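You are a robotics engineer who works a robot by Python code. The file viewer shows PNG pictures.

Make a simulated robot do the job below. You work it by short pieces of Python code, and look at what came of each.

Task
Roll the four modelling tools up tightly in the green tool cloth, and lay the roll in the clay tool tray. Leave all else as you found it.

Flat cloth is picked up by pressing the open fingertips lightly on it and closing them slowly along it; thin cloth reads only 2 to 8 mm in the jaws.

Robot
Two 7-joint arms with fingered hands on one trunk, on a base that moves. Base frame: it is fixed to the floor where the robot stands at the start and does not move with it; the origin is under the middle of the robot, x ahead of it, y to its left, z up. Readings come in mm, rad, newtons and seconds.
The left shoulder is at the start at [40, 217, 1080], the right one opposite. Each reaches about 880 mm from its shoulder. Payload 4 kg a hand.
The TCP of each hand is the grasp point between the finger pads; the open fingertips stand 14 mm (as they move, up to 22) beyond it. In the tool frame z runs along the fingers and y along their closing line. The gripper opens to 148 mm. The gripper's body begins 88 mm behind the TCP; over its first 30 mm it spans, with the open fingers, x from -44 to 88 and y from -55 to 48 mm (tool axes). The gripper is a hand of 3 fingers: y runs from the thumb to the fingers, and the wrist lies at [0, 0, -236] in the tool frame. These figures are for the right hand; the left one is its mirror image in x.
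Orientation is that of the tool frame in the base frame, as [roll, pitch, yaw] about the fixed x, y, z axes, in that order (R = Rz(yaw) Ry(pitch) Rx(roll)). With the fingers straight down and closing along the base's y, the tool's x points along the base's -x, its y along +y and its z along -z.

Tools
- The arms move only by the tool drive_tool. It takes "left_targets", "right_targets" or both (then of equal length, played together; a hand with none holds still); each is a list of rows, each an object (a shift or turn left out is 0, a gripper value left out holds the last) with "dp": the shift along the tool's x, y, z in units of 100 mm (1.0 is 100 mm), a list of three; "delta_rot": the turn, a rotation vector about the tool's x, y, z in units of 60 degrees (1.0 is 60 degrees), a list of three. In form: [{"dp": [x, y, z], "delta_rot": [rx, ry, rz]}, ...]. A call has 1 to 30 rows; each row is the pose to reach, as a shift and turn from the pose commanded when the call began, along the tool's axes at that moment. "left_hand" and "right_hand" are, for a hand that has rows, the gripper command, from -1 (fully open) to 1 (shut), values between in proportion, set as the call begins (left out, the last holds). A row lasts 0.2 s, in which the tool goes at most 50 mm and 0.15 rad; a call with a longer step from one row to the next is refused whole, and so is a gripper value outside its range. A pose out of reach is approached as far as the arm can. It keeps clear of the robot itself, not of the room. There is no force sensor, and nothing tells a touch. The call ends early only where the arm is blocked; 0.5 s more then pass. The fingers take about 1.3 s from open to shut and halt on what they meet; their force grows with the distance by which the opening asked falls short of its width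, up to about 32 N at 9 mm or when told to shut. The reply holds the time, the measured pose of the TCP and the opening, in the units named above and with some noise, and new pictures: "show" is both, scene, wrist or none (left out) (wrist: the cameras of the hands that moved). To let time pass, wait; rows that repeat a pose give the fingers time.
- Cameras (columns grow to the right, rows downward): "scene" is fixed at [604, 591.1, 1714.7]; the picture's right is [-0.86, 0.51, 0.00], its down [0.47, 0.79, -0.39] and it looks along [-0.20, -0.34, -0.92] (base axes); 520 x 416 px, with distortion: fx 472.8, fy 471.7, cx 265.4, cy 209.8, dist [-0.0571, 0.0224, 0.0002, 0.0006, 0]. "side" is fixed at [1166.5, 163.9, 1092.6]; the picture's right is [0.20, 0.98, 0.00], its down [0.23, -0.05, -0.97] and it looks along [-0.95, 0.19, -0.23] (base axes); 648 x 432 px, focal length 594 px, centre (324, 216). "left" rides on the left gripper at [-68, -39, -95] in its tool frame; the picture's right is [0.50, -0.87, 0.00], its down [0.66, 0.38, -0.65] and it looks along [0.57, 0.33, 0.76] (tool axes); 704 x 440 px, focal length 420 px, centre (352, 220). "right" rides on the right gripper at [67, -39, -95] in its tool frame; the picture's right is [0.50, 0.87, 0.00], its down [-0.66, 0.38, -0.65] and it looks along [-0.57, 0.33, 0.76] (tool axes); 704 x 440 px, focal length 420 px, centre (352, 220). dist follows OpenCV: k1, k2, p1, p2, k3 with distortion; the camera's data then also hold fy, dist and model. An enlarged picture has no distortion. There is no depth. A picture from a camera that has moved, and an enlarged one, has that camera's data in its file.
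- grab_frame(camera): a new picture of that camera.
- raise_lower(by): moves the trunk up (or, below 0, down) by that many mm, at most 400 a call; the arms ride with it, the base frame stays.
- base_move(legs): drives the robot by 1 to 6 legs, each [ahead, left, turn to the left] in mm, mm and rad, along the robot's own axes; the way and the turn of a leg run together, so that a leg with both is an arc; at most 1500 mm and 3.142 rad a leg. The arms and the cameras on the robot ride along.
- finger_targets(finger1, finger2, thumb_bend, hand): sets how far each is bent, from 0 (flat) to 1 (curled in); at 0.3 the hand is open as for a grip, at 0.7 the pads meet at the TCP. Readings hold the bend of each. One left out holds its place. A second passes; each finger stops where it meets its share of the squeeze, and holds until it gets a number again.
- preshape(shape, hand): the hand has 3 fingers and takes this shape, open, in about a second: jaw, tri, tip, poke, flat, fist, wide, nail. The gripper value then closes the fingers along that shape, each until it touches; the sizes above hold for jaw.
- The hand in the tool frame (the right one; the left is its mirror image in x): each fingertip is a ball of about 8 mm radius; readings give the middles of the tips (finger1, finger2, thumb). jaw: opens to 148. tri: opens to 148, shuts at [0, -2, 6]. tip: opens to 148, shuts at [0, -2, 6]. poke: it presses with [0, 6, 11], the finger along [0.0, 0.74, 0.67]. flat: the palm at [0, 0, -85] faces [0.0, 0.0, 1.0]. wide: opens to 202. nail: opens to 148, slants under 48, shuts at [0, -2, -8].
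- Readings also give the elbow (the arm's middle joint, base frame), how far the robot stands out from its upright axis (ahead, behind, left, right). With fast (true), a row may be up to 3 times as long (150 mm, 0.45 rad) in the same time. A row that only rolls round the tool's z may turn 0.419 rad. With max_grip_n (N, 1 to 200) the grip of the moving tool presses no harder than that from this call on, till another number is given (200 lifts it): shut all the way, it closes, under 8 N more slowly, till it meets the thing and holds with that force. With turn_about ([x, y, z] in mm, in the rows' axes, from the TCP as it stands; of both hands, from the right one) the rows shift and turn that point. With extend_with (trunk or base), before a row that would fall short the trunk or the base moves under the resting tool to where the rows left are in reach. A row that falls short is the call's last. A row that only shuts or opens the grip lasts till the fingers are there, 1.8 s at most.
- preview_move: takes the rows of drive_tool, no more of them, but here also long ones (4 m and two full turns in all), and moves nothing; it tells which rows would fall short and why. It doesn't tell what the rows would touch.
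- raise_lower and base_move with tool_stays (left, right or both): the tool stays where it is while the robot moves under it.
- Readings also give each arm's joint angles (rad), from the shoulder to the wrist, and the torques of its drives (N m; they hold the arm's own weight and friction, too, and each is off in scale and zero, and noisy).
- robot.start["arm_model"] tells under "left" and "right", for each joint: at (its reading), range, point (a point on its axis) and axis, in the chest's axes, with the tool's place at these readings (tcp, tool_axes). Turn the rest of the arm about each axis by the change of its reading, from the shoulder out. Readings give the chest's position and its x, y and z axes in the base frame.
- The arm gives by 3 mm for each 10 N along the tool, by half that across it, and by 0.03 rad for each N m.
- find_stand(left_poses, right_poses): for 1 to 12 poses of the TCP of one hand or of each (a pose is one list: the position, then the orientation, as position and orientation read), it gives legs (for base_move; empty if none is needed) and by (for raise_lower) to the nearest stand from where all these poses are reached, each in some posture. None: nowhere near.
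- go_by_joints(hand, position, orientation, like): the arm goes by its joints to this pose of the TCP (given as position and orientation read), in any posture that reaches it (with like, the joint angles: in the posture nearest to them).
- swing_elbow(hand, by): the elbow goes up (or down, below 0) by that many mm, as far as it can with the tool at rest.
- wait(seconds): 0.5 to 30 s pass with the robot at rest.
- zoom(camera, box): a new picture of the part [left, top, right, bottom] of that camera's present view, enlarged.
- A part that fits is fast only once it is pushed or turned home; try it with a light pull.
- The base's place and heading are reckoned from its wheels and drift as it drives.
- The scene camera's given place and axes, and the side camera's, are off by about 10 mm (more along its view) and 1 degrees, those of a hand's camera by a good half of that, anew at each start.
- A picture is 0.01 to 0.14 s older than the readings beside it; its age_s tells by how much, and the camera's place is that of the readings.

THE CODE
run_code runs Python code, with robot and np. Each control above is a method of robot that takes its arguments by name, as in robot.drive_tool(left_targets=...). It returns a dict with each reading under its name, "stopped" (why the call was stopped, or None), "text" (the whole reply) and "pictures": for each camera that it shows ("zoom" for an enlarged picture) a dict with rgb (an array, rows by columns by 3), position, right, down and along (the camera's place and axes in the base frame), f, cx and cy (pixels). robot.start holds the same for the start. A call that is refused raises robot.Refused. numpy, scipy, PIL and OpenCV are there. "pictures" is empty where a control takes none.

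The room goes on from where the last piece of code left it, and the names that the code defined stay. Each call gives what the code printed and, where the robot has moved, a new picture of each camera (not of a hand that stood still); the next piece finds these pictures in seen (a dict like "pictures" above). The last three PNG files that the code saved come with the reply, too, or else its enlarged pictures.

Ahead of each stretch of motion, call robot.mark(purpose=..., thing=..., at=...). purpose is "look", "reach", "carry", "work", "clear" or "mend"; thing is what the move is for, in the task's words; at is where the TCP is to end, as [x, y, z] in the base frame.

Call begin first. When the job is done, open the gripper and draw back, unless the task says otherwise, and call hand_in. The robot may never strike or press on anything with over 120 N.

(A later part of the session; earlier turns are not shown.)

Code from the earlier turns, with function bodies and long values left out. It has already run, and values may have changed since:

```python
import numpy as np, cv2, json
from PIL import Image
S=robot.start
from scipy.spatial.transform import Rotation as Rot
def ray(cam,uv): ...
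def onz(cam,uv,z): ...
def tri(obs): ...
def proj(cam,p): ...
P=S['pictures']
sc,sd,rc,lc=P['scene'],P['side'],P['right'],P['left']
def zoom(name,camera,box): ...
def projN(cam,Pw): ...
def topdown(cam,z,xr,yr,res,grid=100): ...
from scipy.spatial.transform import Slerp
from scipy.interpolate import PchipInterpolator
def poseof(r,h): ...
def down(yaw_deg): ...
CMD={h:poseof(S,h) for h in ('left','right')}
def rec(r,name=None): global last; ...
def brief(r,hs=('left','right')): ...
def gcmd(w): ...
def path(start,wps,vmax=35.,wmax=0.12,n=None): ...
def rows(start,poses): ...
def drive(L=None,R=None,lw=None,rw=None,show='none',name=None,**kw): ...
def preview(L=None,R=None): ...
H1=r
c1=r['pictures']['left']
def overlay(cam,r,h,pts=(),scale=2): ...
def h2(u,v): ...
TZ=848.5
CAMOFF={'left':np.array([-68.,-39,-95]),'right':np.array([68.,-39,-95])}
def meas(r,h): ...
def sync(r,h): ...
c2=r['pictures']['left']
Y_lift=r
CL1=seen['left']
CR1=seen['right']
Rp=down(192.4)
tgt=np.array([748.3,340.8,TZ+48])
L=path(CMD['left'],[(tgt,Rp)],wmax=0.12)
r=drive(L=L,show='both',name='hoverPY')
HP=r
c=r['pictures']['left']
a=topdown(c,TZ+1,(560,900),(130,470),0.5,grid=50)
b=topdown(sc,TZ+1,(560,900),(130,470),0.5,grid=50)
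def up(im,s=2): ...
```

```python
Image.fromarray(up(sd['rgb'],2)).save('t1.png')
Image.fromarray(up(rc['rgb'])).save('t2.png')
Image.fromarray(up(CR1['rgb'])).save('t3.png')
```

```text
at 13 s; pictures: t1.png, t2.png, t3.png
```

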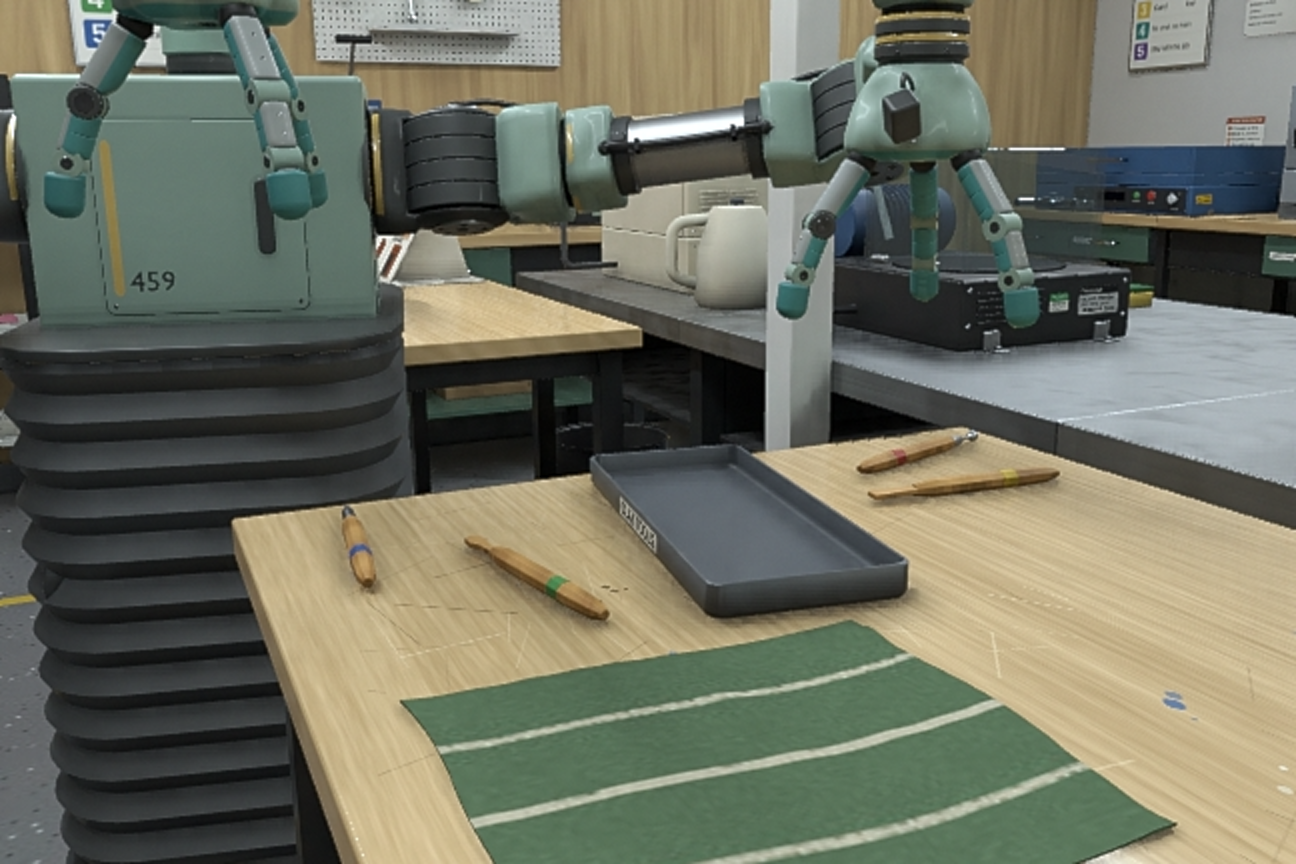

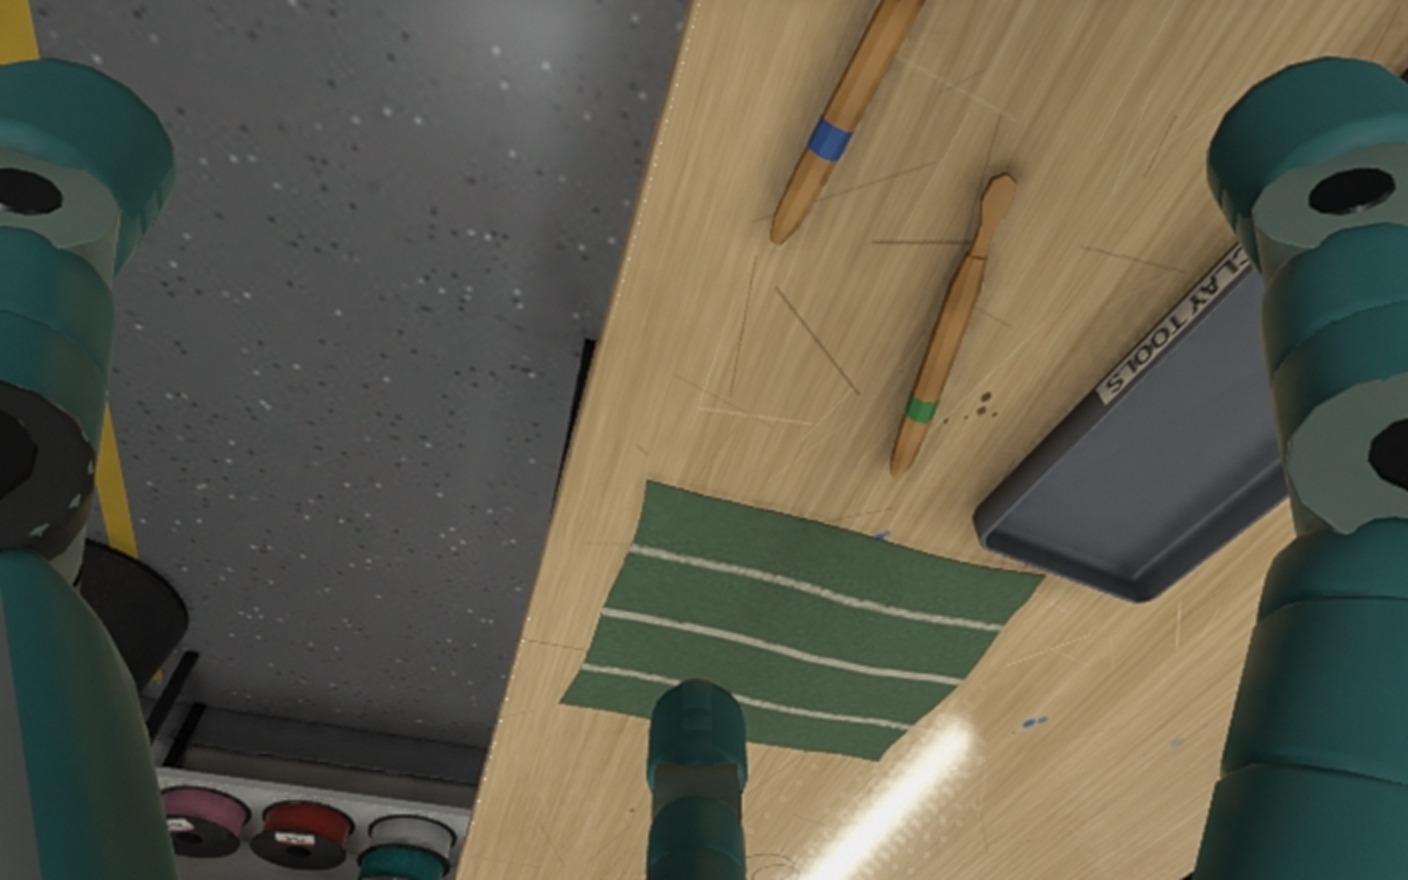

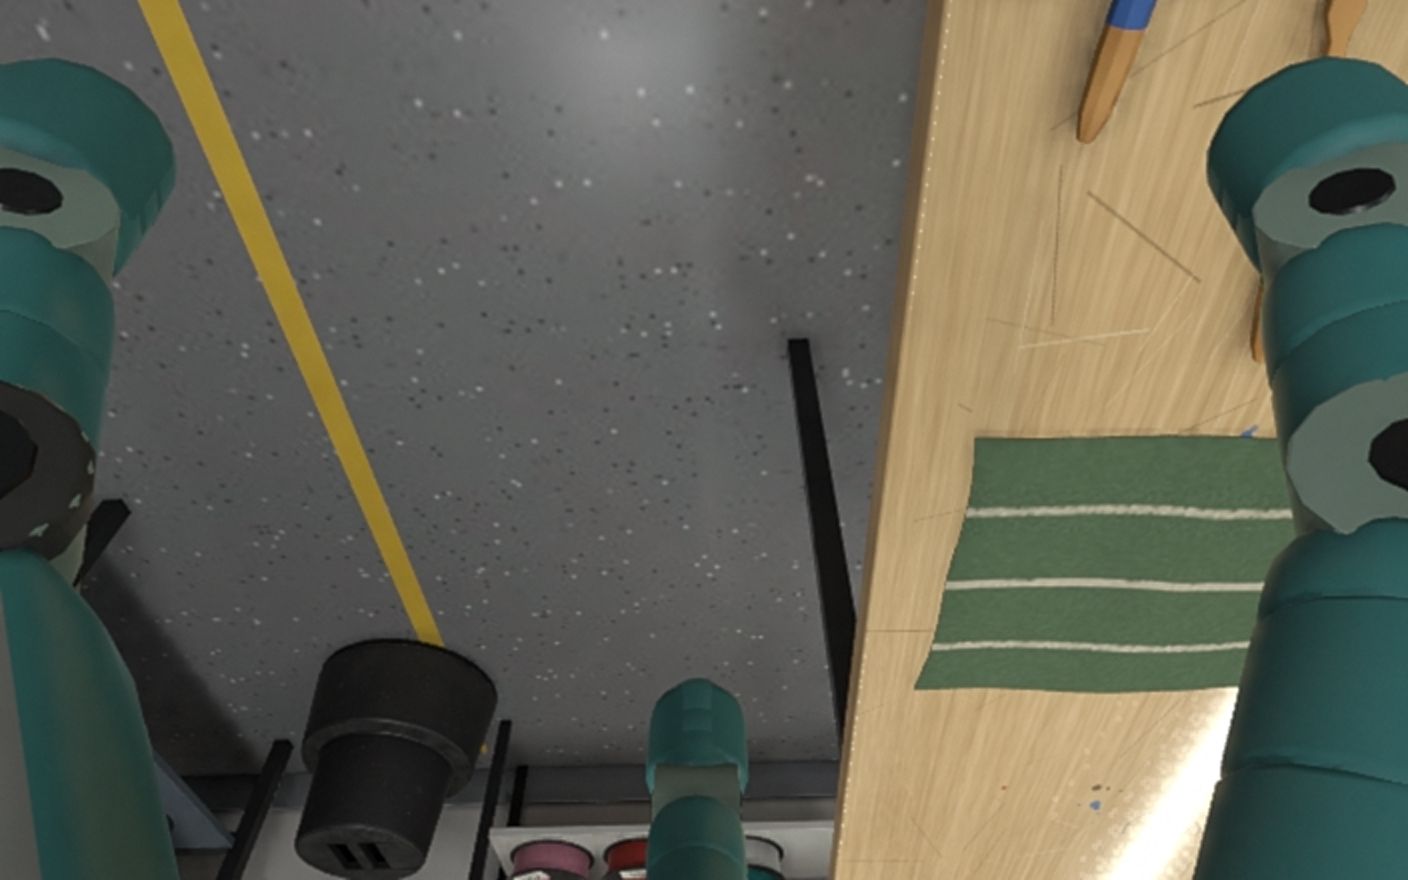

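```python
from scipy.optimize import least_squares
def hs(uv,s): return ((uv[0]+.5)/s-.5,(uv[1]+.5)/s-.5)
V={} # name:(cam,mount,stand,scale,obs)
V['scene']=(sc,'scene',None,3,dict(A=(385,666),B=(617,931),C=(333,1186),D=(108,887),s1r=(328,721),s2r=(251,780),s3r=(174,845),s1l=(557,990),s2l=(486,1066),s3l=(399,1130),big=(522,1199),small=(538,1199),bbutt=(571,534),btip=(752,411),gbutt=(554,738),gtip=(700,562),ytip=(979,886),c1=(713,334),c2=(1409,940),a0=(554,570),a1=(559,668),x0=(540,1063),x1=(630,1052),k0=(722,1040),k1=(706,1120),d0=(639,711),d1=(635,720),rball=(1319,963),ybutt=(1163,1085)))
V['side']=(sd,'side',None,2,dict(A=(401,701),B=(853,620),C=(1175,824),s1r=(439,751),s2r=(472,822),s1l=(910,655),s2l=(1000,703),s3l=(1085,765),big=(1175,705),small=(1172,695),bbutt=(368,583),gbutt=(605,615),gtip=(466,541),ytip=(871,495),ybutt=(1058,474),rbutt=(860,469),rball=(972,436),c1=(233,520),x0=(998,677),x1=(993,633),a0=(397,604),a1=(517,613),e3=(1134,761)))
V['rc']=(rc,'right',0,2,dict(A=(648,480),B=(1046,575),C=(880,760),D=(560,702),s1r=(631,548),s2r=(604,611),s3r=(581,667),s1l=(1002,628),s2l=(964,682),s3l=(910,727),big=(1029,723),small=(1042,719),bbutt=(778,240),gbutt=(898,474),gtip=(1005,174),a0=(777,288),a1=(858,393),w0=(700,408),w1=(813,423),x0=(1005,666),x1=(1090,635),d0=(986,397),d1=(982,410),k0=(1178,600),k1=(1179,648)))
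V['CR1']=(CR1,'right',1,2,dict(A=(975,437),D=(915,688),s1r=(965,513),s2r=(946,585),s3r=(932,647),bbutt=(1086,139),a0=(1088,192),a1=(1199,280),w0=(1020,347),w1=(1150,330)))
V['HP']=(HP['pictures']['left'],'left',1,2,dict(s3l=(247,287),s1l=(605,634),big=(113,519),small=(114,543),x0=(445,578),x1=(462,701),d0=(1121,780),d1=(1108,772),e3=(153,325)))
V['CL1']=(CL1,'left',1,2,dict(s1l=(1052,219),x0=(1094,6),x1=(823,127),gbutt=(1110,627),gtip=(892,826),bbutt=(1102,821),k0=(316,132),k1=(214,370),a0=(1120,777),a1=(1098,695),d1=(1006,657)))
V['YL']=(Y_lift['pictures']['left'],'left',0,2,dict(ferr=(127,283),rbutt=(610,468)))
V['lc']=(lc,'left',0,2,dict(ybutt=(407,383),ytip=(789,80),bl1=(777,63),bl2=(801,97),rbutt=(834,302),rball=(626,579),ferr=(657,540),c2=(664,650),rband=(759,405),yband=(496,315)))
V['c1']=(c1,'left',0,2,dict(ytip=(917,513),bl1=(938,505),bl2=(896,521),rbutt=(640,533),ferr=(127,280),rband=(481,453),yband=(686,121)))
V['c2']=(c2,'left',0,2,dict(ytip=(955,691),bl1=(982,684),bl2=(928,699),rbutt=(619,709),rband=(419,630),yband=(668,266)))
HZ={k:0. for k in 'big small c1 c2 a0 a1 x0 x1 k0 k1 d0 d1 w0 w1 e3'.split()}
HZ.update({k:1.2 for k in 'A B C D s1r s2r s3r s1l s2l s3l'.split()})
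HZ.update({k:6.8 for k in 'bbutt btip gbutt gtip ytip ybutt rbutt rball ferr bl1 bl2 rband yband'.split()})
# known 3-D fingertip sightings in the fixed cameras
def tipsW(r,h):
    p,R=meas(r,h); return p+R.apply(r[h+'_fingertips'])
tl,tr=tipsW(S,'left'),tipsW(S,'right')
for t in list(tl)+list(tr): print(t,(proj(sd,t)+.5)*2,(proj(sc,t)+.5)*3)
KN=[('side',tl[2],(792,305)),('side',tl[0],(1020,312)),('side',tl[1],(924,288)),('side',tr[2],(63,202)),('side',tr[1],(290,203)),('side',tr[0],(314,193)),('scene',tr[1],(461,341)),('scene',tr[0],(692,229))]
# silhouettes of the tips in the hand cameras: (mount, tip in tool frame, pixel at 2x)
SIL=[('left',(-71,41,6),(160,115)),('left',(0,-82,6),(1266,110)),('left',(71,41,6),(709,668)),('left',(-26.8,15.4,6),(571,297)),('left',(0,-30.9,6),(857,300)),('left',(26.8,15.4,6),(709,492)),
     ('right',(0,-82,6),(174,165)),('right',(71,41,6),(1208,160)),('right',(-71,41,6),(697,679))]
NOM={}
for h in ('left','right'):
    p,R=poseof(S,h); cam=P[h]
    NOM[h]=dict(position=CAMOFF[h].copy(),right=R.inv().apply(cam['right']),down=R.inv().apply(cam['down']),along=R.inv().apply(cam['along']),f=419.7,cx=352.,cy=220.)
def adj(cam,m):
    M=np.array([cam['right'],cam['down'],cam['along']],float).T
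    M2=M@Rot.from_rotvec(m[3:]).as_matrix(); c=dict(cam)
    c['position']=np.array(cam['position'],float)+M@m[:3]; c['right'],c['down'],c['along']=M2.T; return c
def shift(cam,b,piv=np.array([600.,300,0])):
    R=Rot.from_euler('z',b[2]); c=dict(cam)
    c['position']=R.apply(cam['position']-piv)+piv+[b[0],b[1],0]
    for k in ('right','down','along'): c[k]=R.apply(cam[k])
    return c
def solve(V,HZ,KN,SIL,nst,verbose=True):
    names=sorted({k for v in V.values() for k in v[4]}); mounts=['scene','side','left','right']; hv=[k for k,v in V.items() if v[2] is not None]
    X0=[]
    for k in names:
        X0.append(np.mean([onz(v[0],hs(v[4][k],v[3]),849+HZ.get(k,0)) for v in V.values() if k in v[4]],0))
    def unpack(x):
        i=0; M={m:x[6*j:6*j+6] for j,m in enumerate(mounts)}; i=24
        Bs=[np.zeros(3)]+[x[i+3*j:i+3*j+3] for j in range(nst)]; i+=3*nst
        tz,rho=x[i],x[i+1]; i+=2
        N={k:x[i+6*j:i+6*j+6] for j,k in enumerate(hv)}; i+=6*len(hv)
        return M,Bs,tz,rho,N,dict(zip(names,x[i:].reshape(-1,3)))
    def res(x,rep=False):
        M,Bs,tz,rho,N,X=unpack(x); o=[]; C={}
        for m in mounts:
            s=1 if m in('scene','side') else .55
            o+=list(M[m]/np.array([5*s,5*s,10*s,.012*s,.012*s,.012*s]))
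        for j,b in enumerate(Bs[1:]): o+=list(b/np.array([4,4,.006])/(1 if j==0 else 4))
        o.append((rho-8)/1.)
        for k,v in V.items():
            c=adj(v[0],M[v[1]])
            if v[2] is not None:
                c=shift(adj(c,N[k]),Bs[v[2]]); o+=list(N[k]/np.array([.8,.8,.8,.0012,.0012,.0012]))
            C[k]=c; ks=list(v[4]); u,w=projN(c,np.array([X[n] for n in ks])); ob=np.array([hs(v[4][n],v[3]) for n in ks])
            e=np.stack([u,w],1)+(-.5)-ob; o+=list((e/(0.7 if v[2] is None else 1.2)).ravel())
            if rep: print(k,'rms',np.sqrt((e**2).mean()).round(2),{n:tuple(ee.round(1).tolist()) for n,ee in zip(ks,e) if abs(ee).max()>2.2})
        for n in names:
            if n in HZ: o.append((X[n][2]-tz-HZ[n])/(.2 if HZ[n]==0 else 1.))
        for k,p,uv in KN:
            e=proj(C[k],p)-.5-np.array(hs(uv,V[k][3])); o+=list(e/1.5)
            if rep: print(' tip',k,e)
        for h,t,uv in SIL:
            oo,d=ray(adj(NOM[h],M[h]),np.array(hs(uv,2))+.5); e=np.linalg.norm(np.cross(np.array(t)-oo,d))-rho; o.append(e/.8)
            if rep: print(' sil',h,round(e,1),end=';')
        return np.array(o)
    x0=np.r_[np.zeros(24+3*nst),849,8,np.zeros(6*len(hv)),np.ravel(X0)]
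    s=least_squares(res,x0,loss='soft_l1',x_scale='jac'); res(s.x,verbose)
    cov=np.linalg.pinv(s.jac.T@s.jac); print('\nsigma tz',np.sqrt(cov[24+3*nst,24+3*nst]))
    return unpack(s.x)
M,Bs,tz,rho,N,X=solve(V,HZ,KN,SIL,1)
for m in M: print(m,M[m][:3],np.round(np.degrees(M[m][3:]),2).tolist())
print(Bs[1][:2],np.degrees(Bs[1][2]),'tz',tz,'rho',rho)
for k in 'A B C D s1l s2l s3l bbutt btip gbutt gtip rbutt rball ferr c1 c2'.split(): print(k,X[k])
```

```text
[483.3 540.7 992.7] [1020.9  310.9] [ 955.2 1006.7]
[342.  542.1 992.9] [928.1 285.6] [1185.3  867.8]
[412.5 418.4 992.9] [799.2 301.4] [942.5 738.7]
[ 376.7  110.2 1069.8] [317.  184.8] [714.2 221. ]
[ 519.   111.  1070.8] [299.7 191.1] [487.5 326.8]
[ 448.7  -13.  1069.7] [ 77.3 190.1] [506.4 127.9]
scene rms 7.22 {'k0': (26.5, 21.2), 'k1': (43.1, -0.8)}
side rms 0.45 {}
rc rms 11.59 {'k0': (46.4, 6.0), 'k1': (64.4, -19.3)}
CR1 rms 0.34 {}
HP rms 0.69 {}
CL1 rms 26.62 {'k1': (1.2, -122.6), 'd1': (-23.3, 2.5)}
YL rms 0.23 {}
lc rms 0.56 {}
c1 rms 0.19 {}
c2 rms 0.3 {}
 tip side [1.8 1. ]
 tip side [-0.4  1.1]
 tip side [0.9 0.9]
 tip side [1.4 0.3]
 tip side [-0.5 -1. ]
 tip side [-2.8  0.9]
 tip scene [ 1.  -0.9]
 tip scene [-1.2  0. ]
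 sil left 0.2; sil left 0.2; sil left 0.1; sil left 0.1; sil left -0.5; sil left 0.3; sil right -0.3; sil right 0.0; sil right -0.1;
sigma tz 0.8245276226474532
scene [ 1.  -3.2 -3.3] [0.05, 0.61, 1.03]
side [ 3.6 -0.5  6.9] [0.43, -0.17, 0.58]
left [-1.1 -1.4  8.2] [-0.16, 0.0, 0.12]
right [ 0.8 -3.4  1.3] [0.43, 0.18, 0.17]
[ 1.7 -0.6] -0.10233612237001906 tz 849.3499734495932 rho 8.26514910498194
A [649.8 154.8 850.9]
B [603.5 389.3 850.6]
C [815.3 432.8 851.1]
D [863.5 199.  850.3]
s1l [652.1 400.9 851. ]
s2l [709.1 418.9 850.4]
s3l [769.  424.3 850.8]
bbutt [500.7 136.5 856.1]
btip [344.2 116.2 856.1]
gbutt [579.6 260.5 855.8]
gtip [434.  198.  854.6]
rbutt [332.  499.1 855.7]
rball [251.6 630.9 856.2]
ferr [267.5 604.6 857.1]
c1 [332.9  40.5 849.3]
c2 [191.9 649.6 849.3]
at 13 s; pictures: none, as the robot has not moved
```

```python
for k in ('k0','k1','d1'): V['CL1'][4].pop(k)
M,Bs,tz,rho,N,X=solve(V,HZ,KN,SIL,1)
for m in M: print(m,M[m][:3],np.round(np.degrees(M[m][3:]),2).tolist())
print(Bs[1][:2],np.degrees(Bs[1][2]),'tz',tz,'rho',rho)
for k in 'A B C D s1l s2l s3l bbutt btip gbutt gtip rbutt rball ferr c1 c2 ybutt ytip'.split(): print(k,X[k])
TZ=float(tz); STAND=Bs[1].copy()
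def inv_shift(b,piv=np.array([600.,300,0])):
    t=-Rot.from_euler('z',-b[2]).apply([b[0],b[1],0]); return np.array([t[0],t[1],-b[2]])
def cal(cam,m):
    """calibrated camera, in the robot's present (odometry) frame; pixel centres at integer coordinates"""
    c=adj(cam,M[m]); c['cx']=c['cx']-.5; c['cy']=c['cy']-.5
    if m in('scene','side'): c=shift(c,inv_shift(STAND))
    return c
def toOdo(p,piv=np.array([600.,300,0])):
    b=inv_shift(STAND); return Rot.from_euler('z',b[2]).apply(np.array(p)-piv)+piv+[b[0],b[1],0]
a=topdown(cal(HP['pictures']['left'],'left'),TZ+1,(560,900),(130,470),0.5,grid=50); b=topdown(cal(sc,'scene'),TZ+1,(560,900),(130,470),0.5,grid=50)
Image.fromarray(np.hstack([a,b])).save('t1.png')
# the held tool in the tool frame
def toolcam(h):
    c=adj(NOM[h],M[h]); c['cx']-=.5; c['cy']-=.5; return c
tc=toolcam('left')
for z in (7,9,11): print(z,onz(tc,h2(949,681),z-1),onz(tc,h2(668,260),z),onz(tc,h2(890,595),z),onz(tc,h2(495,5),z), 'band width',np.linalg.norm(onz(tc,h2(605,262),z)-onz(tc,h2(684,198),z)))
```

```text
scene rms 0.34 {}
side rms 0.44 {}
rc rms 0.4 {}
CR1 rms 0.34 {}
HP rms 0.67 {'small': (2.3, 0.6)}
CL1 rms 0.65 {}
YL rms 0.26 {}
lc rms 0.49 {}
c1 rms 0.19 {}
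c2 rms 0.27 {}
 tip side [1.9 0.9]
 tip side [-0.3  1. ]
 tip side [1.  0.8]
 tip side [1.6 0.2]
 tip side [-0.3 -1.1]
 tip side [-2.6  0.8]
 tip scene [ 1.1 -1.1]
 tip scene [-1.1 -0.1]
 sil left -0.0; sil left -0.1; sil left 0.1; sil left 0.1; sil left -0.4; sil left 0.3; sil right -0.0; sil right 0.1; sil right -0.0;
sigma tz 0.8102031652408845
scene [ 0.7 -2.1 -2.7] [0.12, 0.61, 1.03]
side [ 3.7 -0.7  6.7] [0.4, -0.18, 0.58]
left [-1.1 -0.7  7.6] [0.05, 0.03, 0.07]
right [ 1.2 -3.3  1.2] [0.43, 0.08, 0.14]
[ 1.3 -0.5] -0.026201789668103204 tz 849.1822941792345 rho 8.095528862732829
A [649.9 154.7 850.8]
B [603.6 389.1 850.5]
C [815.3 432.8 851. ]
D [863.5 198.9 850.2]
s1l [651.9 400.8 850.8]
s2l [709.2 418.8 850.3]
s3l [768.9 424.4 850.8]
bbutt [500.7 136.3 856. ]
btip [344.4 116.  856. ]
gbutt [579.6 260.3 855.7]
gtip [434.  197.8 854.5]
rbutt [332.  498.9 855.5]
rball [251.9 630.5 856. ]
ferr [267.  604.6 856.9]
c1 [333.   40.3 849.2]
c2 [192.2 649.1 849.2]
ybutt [376.3 638.1 855.7]
ytip [400.4 480.8 855.9]
7 [86.2 -5.5  6. ] [-21.2  -5.7   7. ] [56.2 -5.1  7. ] [-55.5  -5.6   7. ] band width 13.376274547740229
9 [89.4 -4.9  8. ] [-20.3  -5.1   9. ] [58.7 -4.5  9. ] [-55.3  -5.    9. ] band width 13.655531833790732
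11 [92.5 -4.3 10. ] [-19.4  -4.5  11. ] [61.2 -3.8 11. ] [-55.1  -4.4  11. ] band width 13.934789119841225
at 13 s; pictures: t1.png
```

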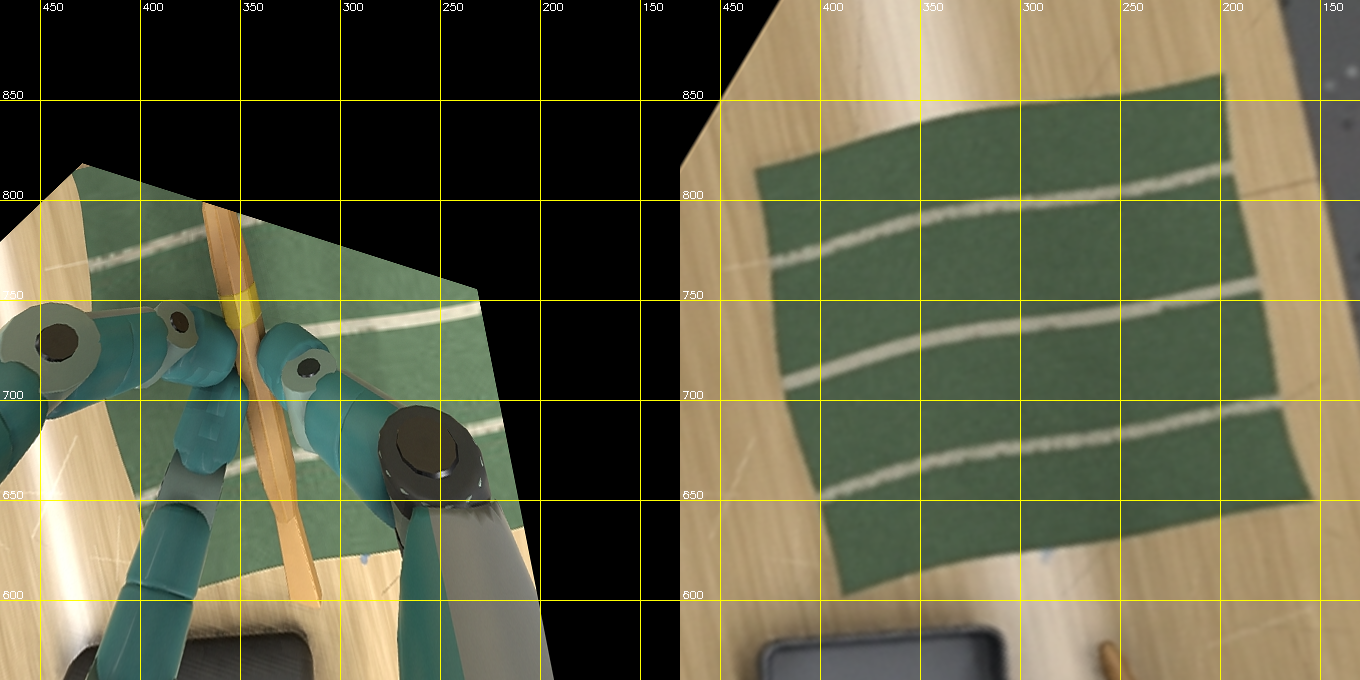

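```python
sync(HP,'left')
TH=11.7; U=np.array([np.cos(np.radians(TH)),np.sin(np.radians(TH)),0]); Vv=np.array([-U[1],U[0],0]); UP=np.array([0,0,1.])
Rp=down(180+TH); tgt=np.array([736.4,337.7,868.])
robot.mark(purpose='carry',thing='yellow modelling tool',at=tgt.tolist())
r=drive(L=path(CMD['left'],[(tgt,Rp)],vmax=12),show='wrist',name='placeY'); brief(r,['left']); print(meas(r,'left')[0])
robot.mark(purpose='clear',thing='yellow modelling tool',at=(tgt+[0,0,50]).tolist())
r=drive(L=[CMD['left']],lw=44,show='wrist',name='openY'); brief(r,['left']); OY=r
def pickpose(butt,tip,flip,z,along=66.):
    d=np.array(tip)-butt; d[2]=0; d/=np.linalg.norm(d); g=np.array(butt)+d*along
    yaw=np.degrees(np.arctan2(d[1],d[0]))+(180 if flip else 0); R=down(yaw)
    p=g-R.apply([0,-4.7,0]); p[2]=z; return p,R,yaw
pr,Rr,yw=pickpose(toOdo(X['rbutt']),toOdo(X['rball']),True,TZ+55); print(pr,yw)
Image.fromarray(up(OY['pictures']['left']['rgb'])).save('t1.png')
L=path(CMD['left'],[(tgt+[0,0,40],Rp),(np.array([640,385,TZ+85]),down(212)),(np.array([380,520,TZ+80]),down(280)),(pr,Rr)],vmax=42,wmax=0.13); print(len(L)); preview(L=L)
```

```text
t 14.2 stopped None
left [738.3, 336.8, 867.9] [-179.8   -0.1 -168.2] w 13.9 tips [[-6.8, 6.5, 3.0], [5.6, 6.6, 3.5], [0.1, -14.5, 6.2]]
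   q [1.541, 0.929, -1.4, 1.077, -2.363, 2.084, -1.585] tau [16.18, 0.34, 5.21, 1.06, 0.04, -0.04, 0.0] elbow [474.3, 439.2, 1079.5]
[738.  337.3 868.2]
t 15.2 stopped None
left [738.2, 336.9, 868.1] [-179.8   -0.1 -168.2] w 44.1 tips [[-25.8, 15.0, 6.1], [25.9, 15.1, 6.3], [-0.2, -29.4, 5.5]]
   q [1.541, 0.929, -1.398, 1.077, -2.363, 2.084, -1.585] tau [16.63, -0.3, 4.91, 0.66, -0.03, 0.04, -0.04] elbow [474.3, 439.2, 1079.5]
[292.3 553.2 904.2] 301.3466184943357
17
every row is in reach
left fingertips at the last pose, as now bent (base frame): [[267.0, 565.0, 897.0], [294.0, 521.0, 898.0], [319.0, 567.0, 898.0]]
at 15 s; pictures: scene, left, side, t1.png
```

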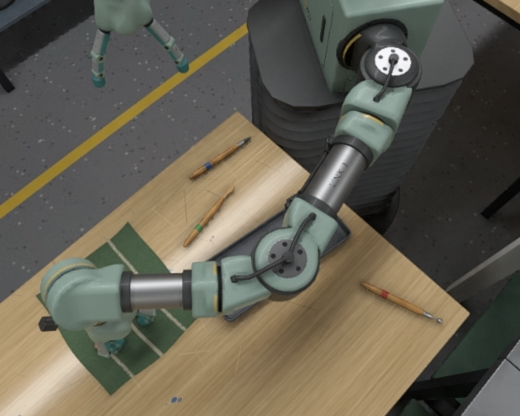

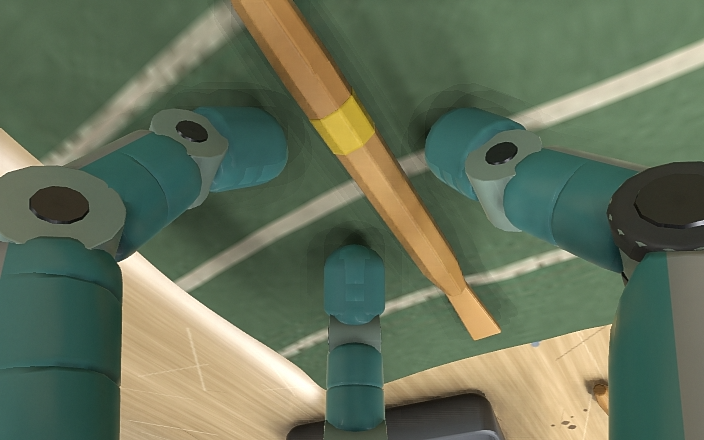

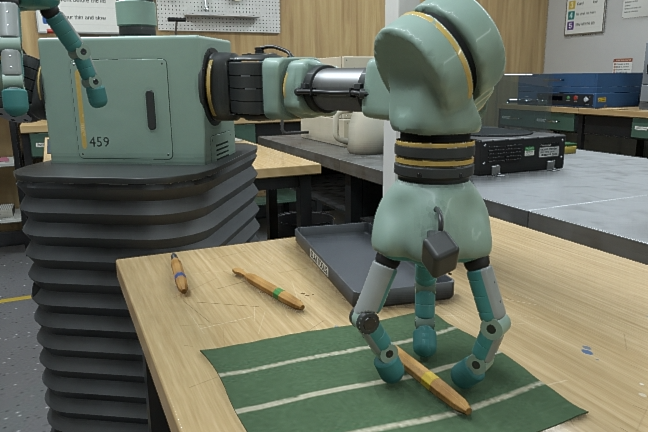

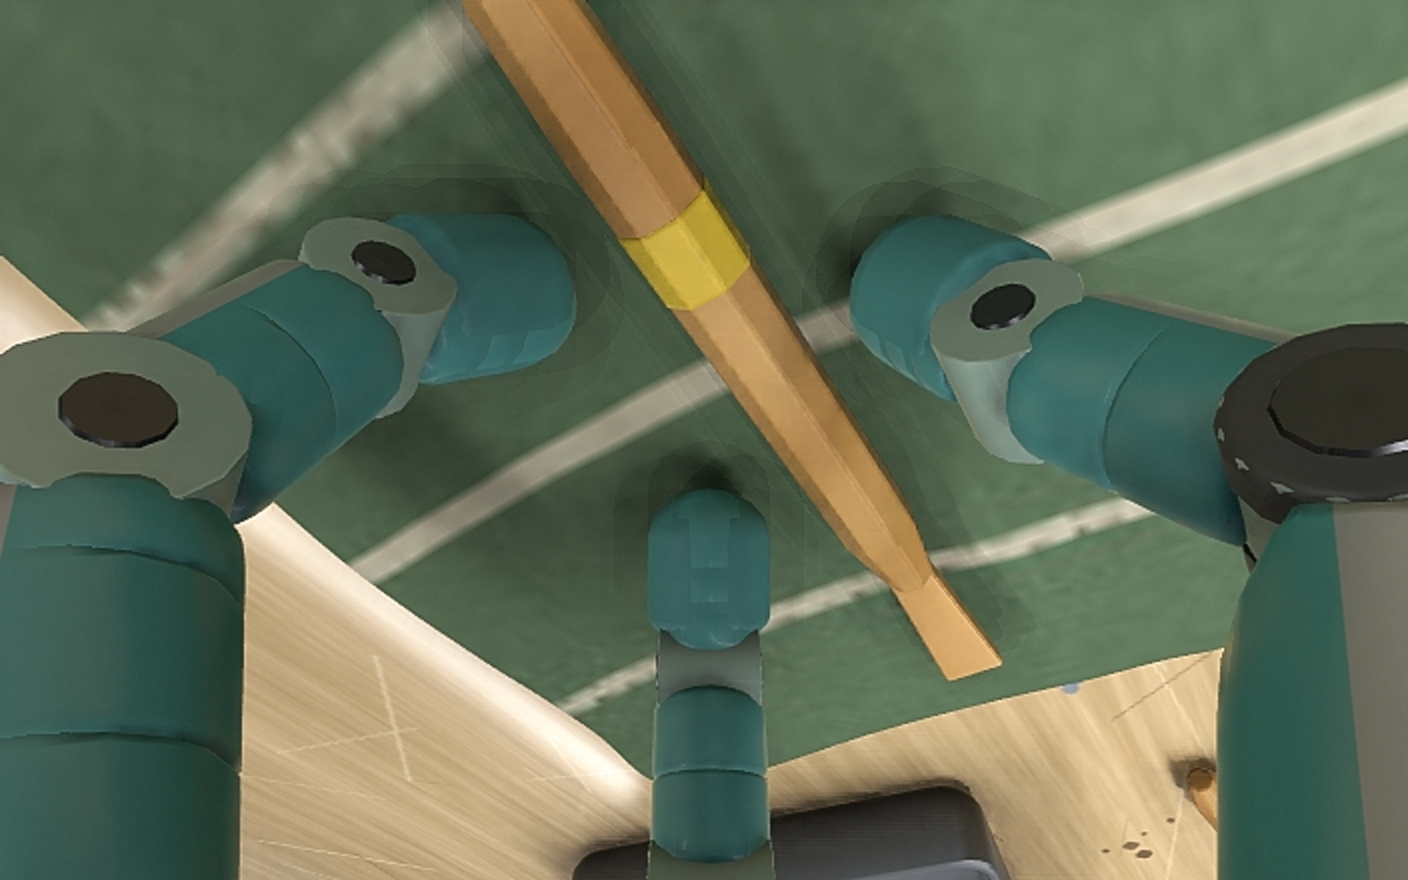

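```python
c=cal(OY['pictures']['left'],'left'); Ypos=[onz(c,h2(975,672),TZ+9),onz(c,h2(686,247),TZ+8),onz(c,h2(524,3),TZ+8)]; print(Ypos)
sync(OY,'left'); p0=CMD['left'][0]
pr,Rr,yw=pickpose(toOdo(X['rbutt']),toOdo(X['rball']),True,TZ+15)
robot.mark(purpose='reach',thing='red modelling tool',at=pr.tolist())
L=path(CMD['left'],[(p0+[0,0,35],Rp),(np.array([640,385,TZ+85]),down(212)),(np.array([380,520,TZ+80]),down(282)),(pr+[0,0,32],Rr),(pr,Rr)],vmax=42,wmax=0.13); print(len(L))
r=drive(L=L,show='wrist',name='atR'); brief(r,['left']); print(meas(r,'left')[0],pr)
Image.fromarray(up(r['pictures']['left']['rgb'])).save('t1.png')
```

```text
[array([648.8, 309.1, 858.2]), array([758.5, 334.6, 857.2]), array([791.7, 341.8, 857.2])]
18
Traceback (most recent call last):
  File "code21", line 7, in <module>
    r=drive(L=L,show='wrist',name='atR'); brief(r,['left']); print(meas(r,'left')[0],pr)
  File "code6", line 43, in drive
    r=rec(robot.drive_tool(show=show,**a),name)
          ~~~~~~~~~~~~~~~~^^^^^^^^^^^^^^^
Refused: row 4 steps farther than a row can; nothing moved
at 15 s; pictures: scene, side
```

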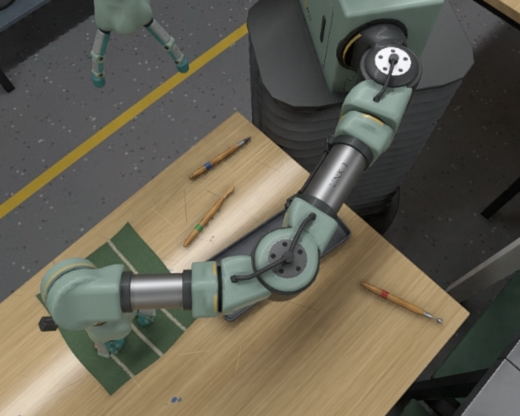

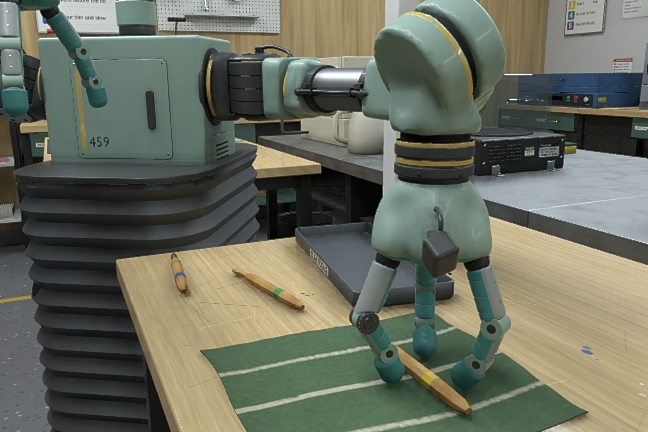

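```python
def path(start,wps,vmax=44.,wmax=0.135,n=None,ease=1.5):
    """smooth path through waypoints (p,R[,speed in mm a row on the way to it]), eased at both ends"""
    ps=[np.array(start[0],float)]+[np.array(w[0],float) for w in wps]; Rs=[start[1]]+[w[1] for w in wps]
    vs=[w[2] if len(w)>2 else vmax for w in wps]
    c=[0.]
    for i in range(1,len(ps)):
        c.append(c[-1]+max(np.linalg.norm(ps[i]-ps[i-1])/vmax,(Rs[i-1].inv()*Rs[i]).magnitude()/wmax,1e-3))
    c=np.array(c); fp=PchipInterpolator(c,np.array(ps)); sl=Slerp(c,Rot.concatenate(Rs))
    g=np.linspace(0,c[-1],800); Pg=fp(g); Rg_=sl(g); seg=np.clip(np.searchsorted(c,g[1:])-1,0,len(vs)-1)
    dt=np.maximum(np.linalg.norm(np.diff(Pg,axis=0),axis=1)/np.array(vs)[seg],(Rg_[:-1].inv()*Rg_[1:]).magnitude()/wmax)+1e-9
    T=np.r_[0,np.cumsum(dt)]
    N=n or max(2,int(np.ceil(T[-1]+ease)))
    t=np.arange(1,N+1)/N; a=min(0.5,max(ease,1e-3)/N)
    s=np.where(t<a,t*t/(2*a),np.where(t>1-a,1-a-(1-t)**2/(2*a),t-a/2))/(1-a)
    x=np.clip(np.interp(s*T[-1],T,g),0,c[-1])
    return [(fp(k),sl(k)) for k in x]
L=path(CMD['left'],[(p0+[0,0,35],Rp,25),(np.array([640,385,TZ+85]),down(212)),(np.array([380,520,TZ+80]),down(282)),(pr+[0,0,32],Rr),(pr,Rr,14)]); print(len(L))
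r=drive(L=L,show='wrist',name='atR'); brief(r,['left']); print(meas(r,'left')[0],pr)
Image.fromarray(up(r['pictures']['left']['rgb'])).save('t1.png')
```

```text
20
t 19.6 stopped None
left [291.2, 549.7, 864.6] [-179.9    0.1  -58.3] w 45.1 tips [[-25.8, 15.0, 6.1], [25.9, 15.1, 6.3], [-0.2, -29.4, 5.5]]
   q [1.775, 2.375, -1.51, 2.342, -2.368, 2.285, 0.03] tau [-6.47, -2.64, 3.36, 0.3, -0.03, 0.0, -0.02] elbow [24.7, 602.3, 1030.4]
[291.7 549.6 865. ] [292.3 553.2 864.2]
at 20 s; pictures: scene, left, side, t1.png
```

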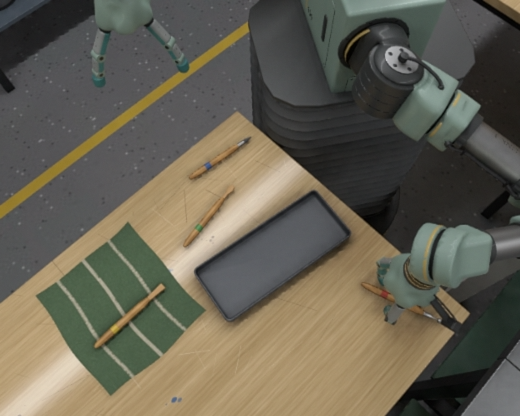

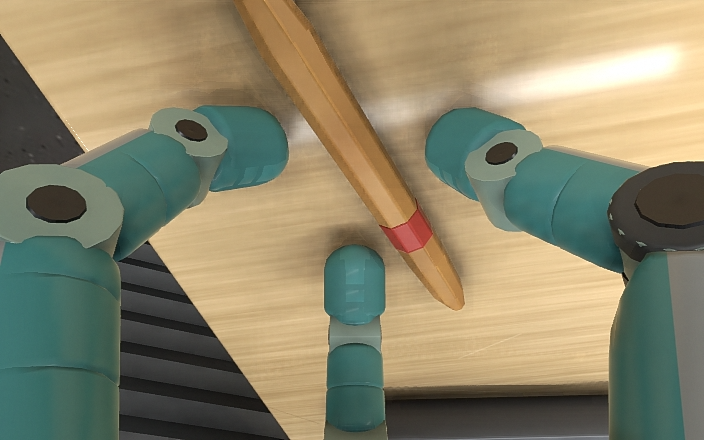

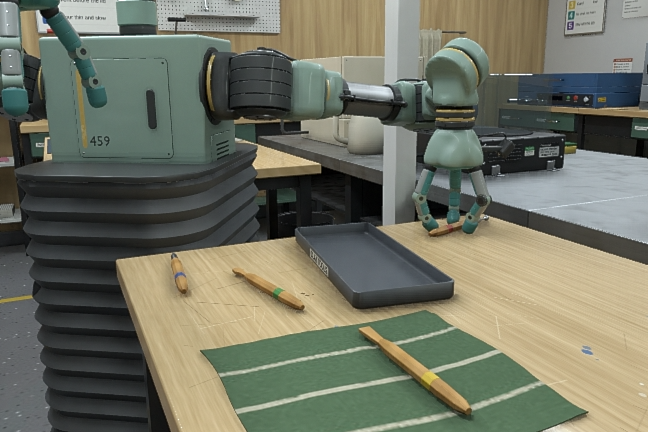

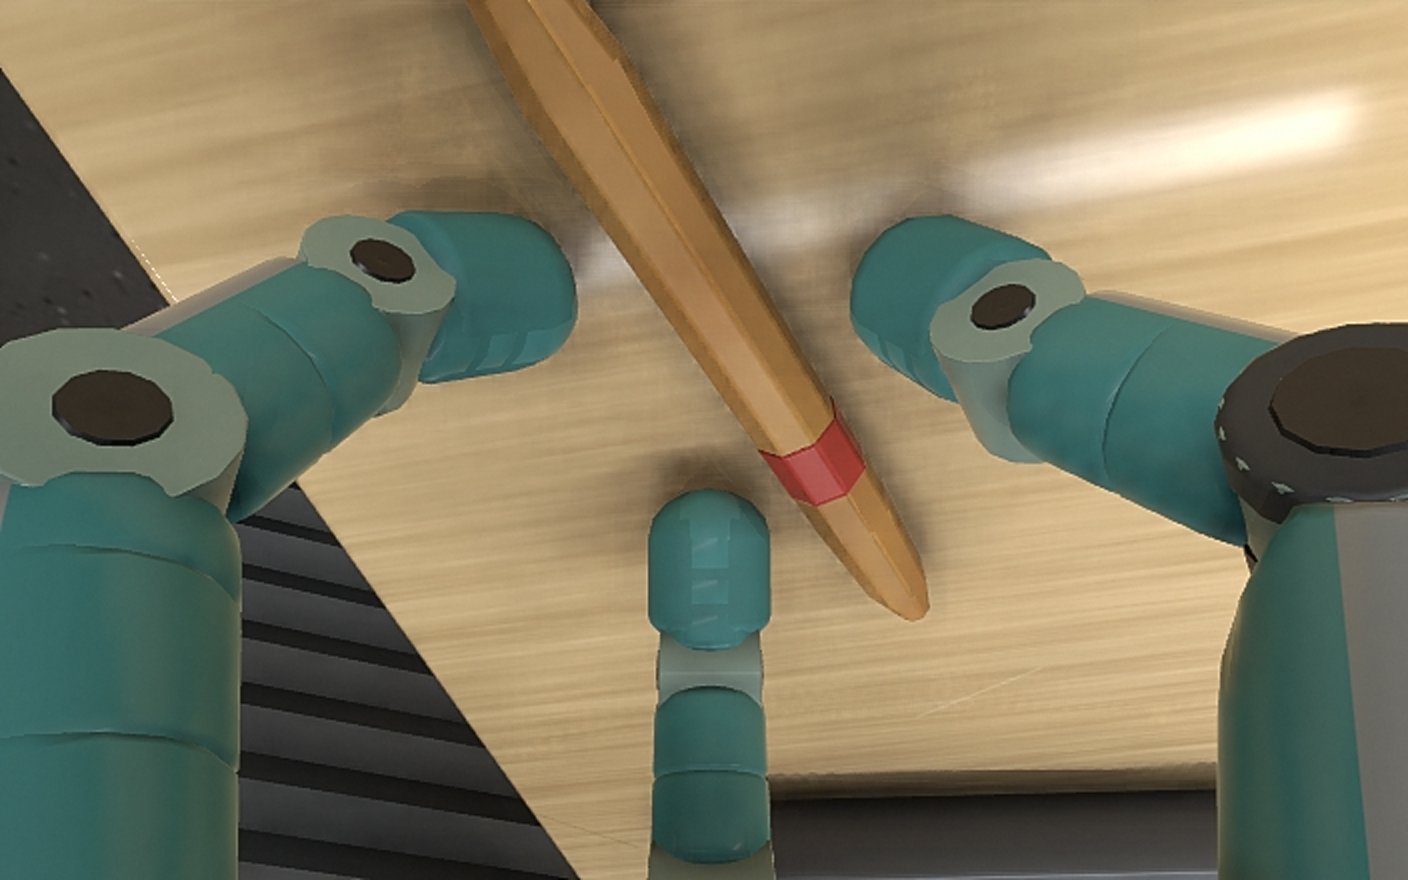

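```python
def sync(r,h): CMD[h]=meas(r,h)
r=drive(L=[CMD['left']],lw=0,max_grip_n=5,show='wrist',name='closeR'); brief(r,['left'])
sync(r,'left'); p0,R0=CMD['left']
ya=np.radians(12.7); Uy=np.array([np.cos(ya),np.sin(ya),0]); Vy=np.array([-Uy[1],Uy[0],0]); Ybutt=np.array([803.9,344.6,0])
Rq=down(12.7)
def placepose(off_v,z,butt_x=63.,rod_y=-4.7):
    p=Ybutt+Vy*off_v-Rq.apply([butt_x,rod_y,0]); p[2]=z; return p
tg=placepose(-14.5,TZ+48)
robot.mark(purpose='carry',thing='red modelling tool',at=placepose(-14.5,TZ+27).tolist())
L=path(CMD['left'],[(p0+[0,0,25],R0,14),(np.array([380,510,TZ+80]),down(320)),(np.array([640,370,TZ+80]),down(362)),(tg,Rq,35)]); print(len(L))
r=drive(L=L,show='wrist',name='hoverPR'); brief(r,['left']); print(meas(r,'left')[0],tg)
Image.fromarray(up(r['pictures']['left']['rgb'])).save('t1.png')
```

```text
t 20.8 stopped None
left [291.3, 549.8, 864.5] [-179.8    0.   -58.3] w 22.9 tips [[-16.9, 10.0, 5.9], [15.7, 9.8, 5.9], [0.7, -17.9, 6.1]]
   q [1.775, 2.377, -1.51, 2.342, -2.368, 2.285, 0.03] tau [-5.63, -2.44, 3.62, 0.55, -0.06, 0.08, -0.03] elbow [24.7, 602.3, 1030.4]
17
t 24.9 stopped None
left [746.9, 312.9, 895.7] [179.9   0.2  12.1] w 0.0 tips [[-5.8, 3.5, 6.1], [6.2, 4.0, 7.4], [0.2, -7.2, 6.8]]
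   q [1.63, 0.864, -1.475, 1.021, -2.335, 2.114, 1.559] tau [16.79, -1.7, 4.73, 0.12, -0.11, -0.02, -0.05] elbow [487.3, 419.8, 1100.7]
[746.2 312.2 895.8] [746.7 312.  897.2]
at 25 s; pictures: scene, left, side, t1.png
```

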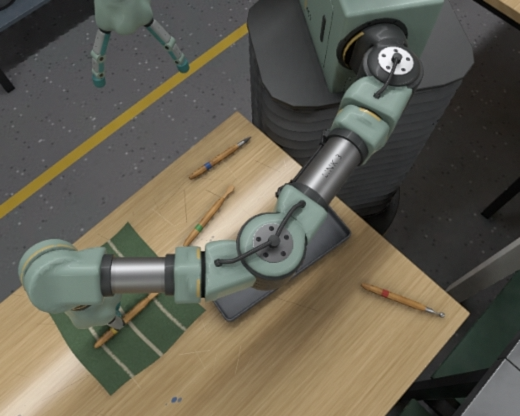

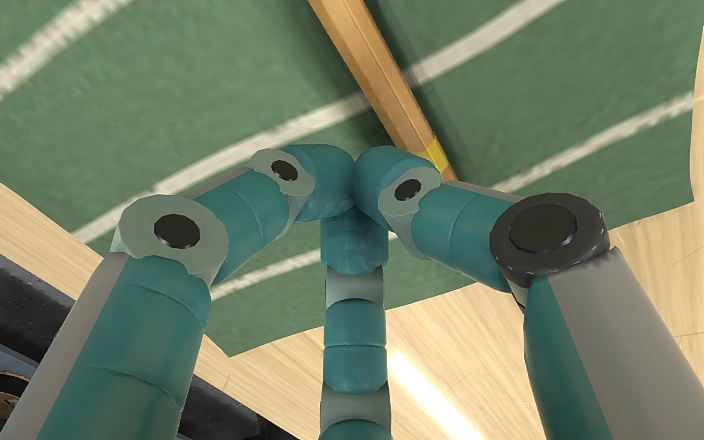

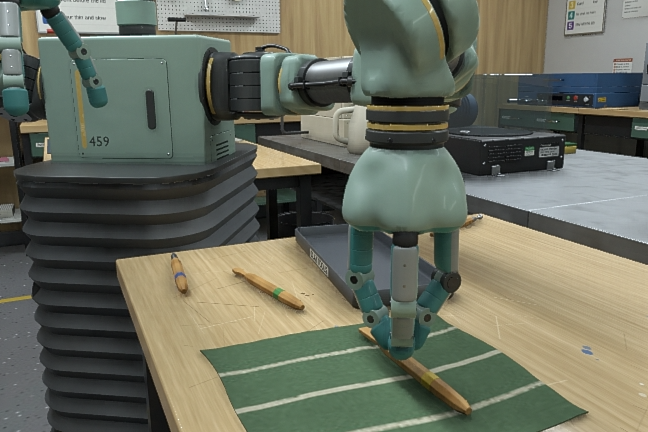

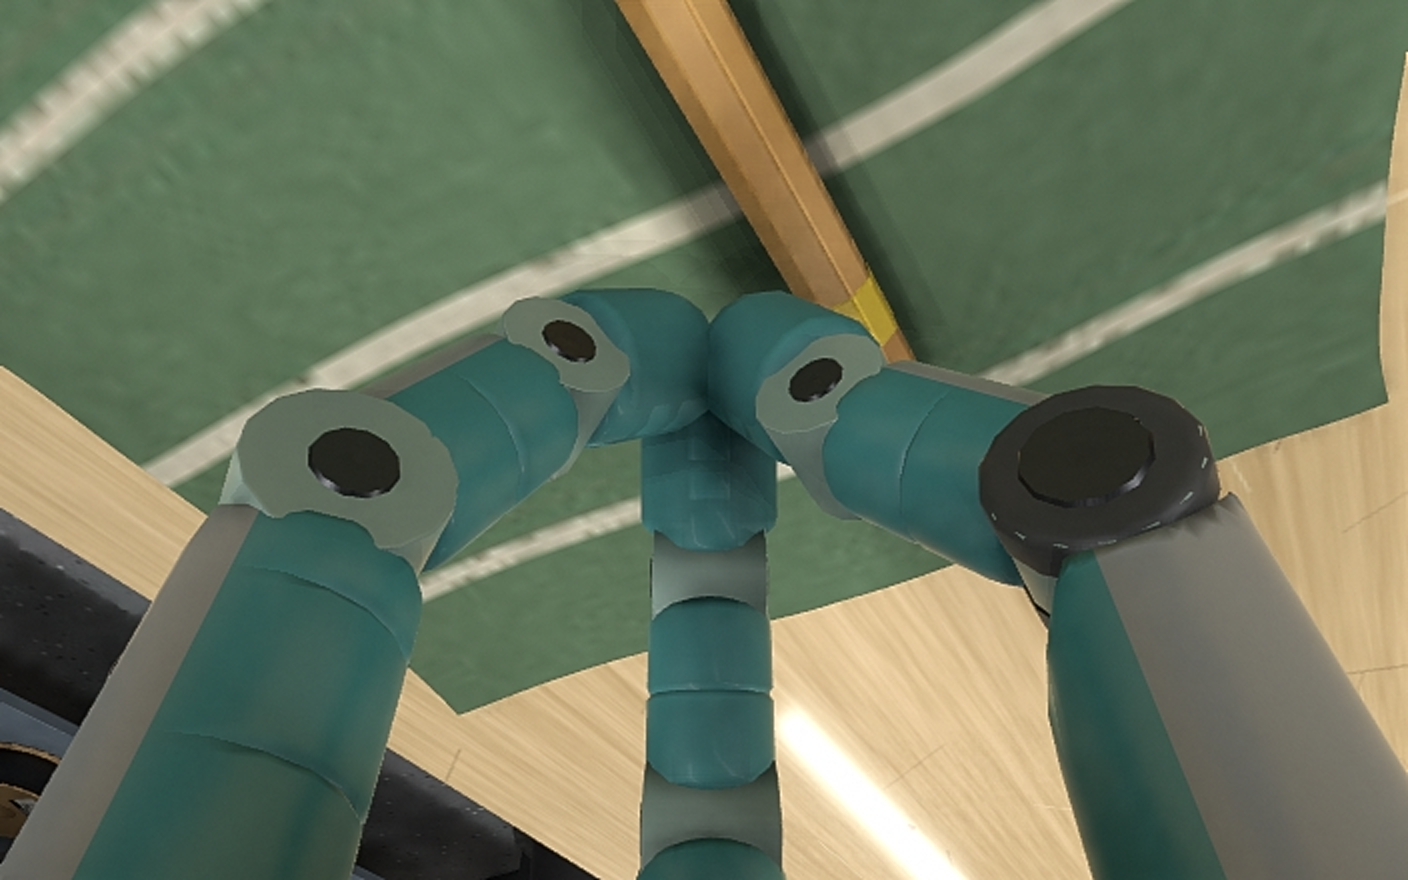

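```python
HPR=r; sync(r,'left'); p0,R0=CMD['left']
c=cal(r['pictures']['left'],'left'); print('yellow',onz(c,h2(672,3),TZ+8),onz(c,h2(868,315),TZ+8),'C',onz(c,h2(1388,402),TZ+1),'D',onz(c,h2(459,715),TZ+1))
pg,Rgr,yw=pickpose(toOdo(X['gbutt']),toOdo(X['gtip']),True,TZ+14.5,along=64); print(pg,yw)
robot.mark(purpose='reach',thing='green modelling tool',at=pg.tolist())
L=path(CMD['left'],[(np.array([620,270,TZ+62]),down(19)),(pg+[0,0,30],Rgr),(pg,Rgr,14)]); print(len(L))
r=drive(L=L,lw=44,max_grip_n=10,show='wrist',name='atG'); brief(r,['left']); print(meas(r,'left')[0],pg)
Image.fromarray(up(r['pictures']['left']['rgb'])).save('t1.png')
```

```text
yellow [701.8 319.4 857.2] [760.1 335.9 857.2] C [817.4 432.7 850.2] D [864.4 195.9 850.2]
[521.4 231.2 863.7] 23.281666598392775
10
t 27.4 stopped None
left [521.0, 228.6, 865.7] [180.   -0.2  23.5] w 43.0 tips [[-26.7, 15.5, 6.2], [25.7, 14.2, 5.5], [-0.1, -30.7, 5.1]]
   q [1.37, 1.093, -1.227, 2.162, -2.335, 2.194, 2.604] tau [11.65, 1.06, 4.98, -0.07, -0.12, 0.0, -0.08] elbow [436.3, 491.2, 1051.7]
[521.4 228.8 865.1] [521.4 231.2 863.7]
at 27 s; pictures: scene, left, side, t1.png
```

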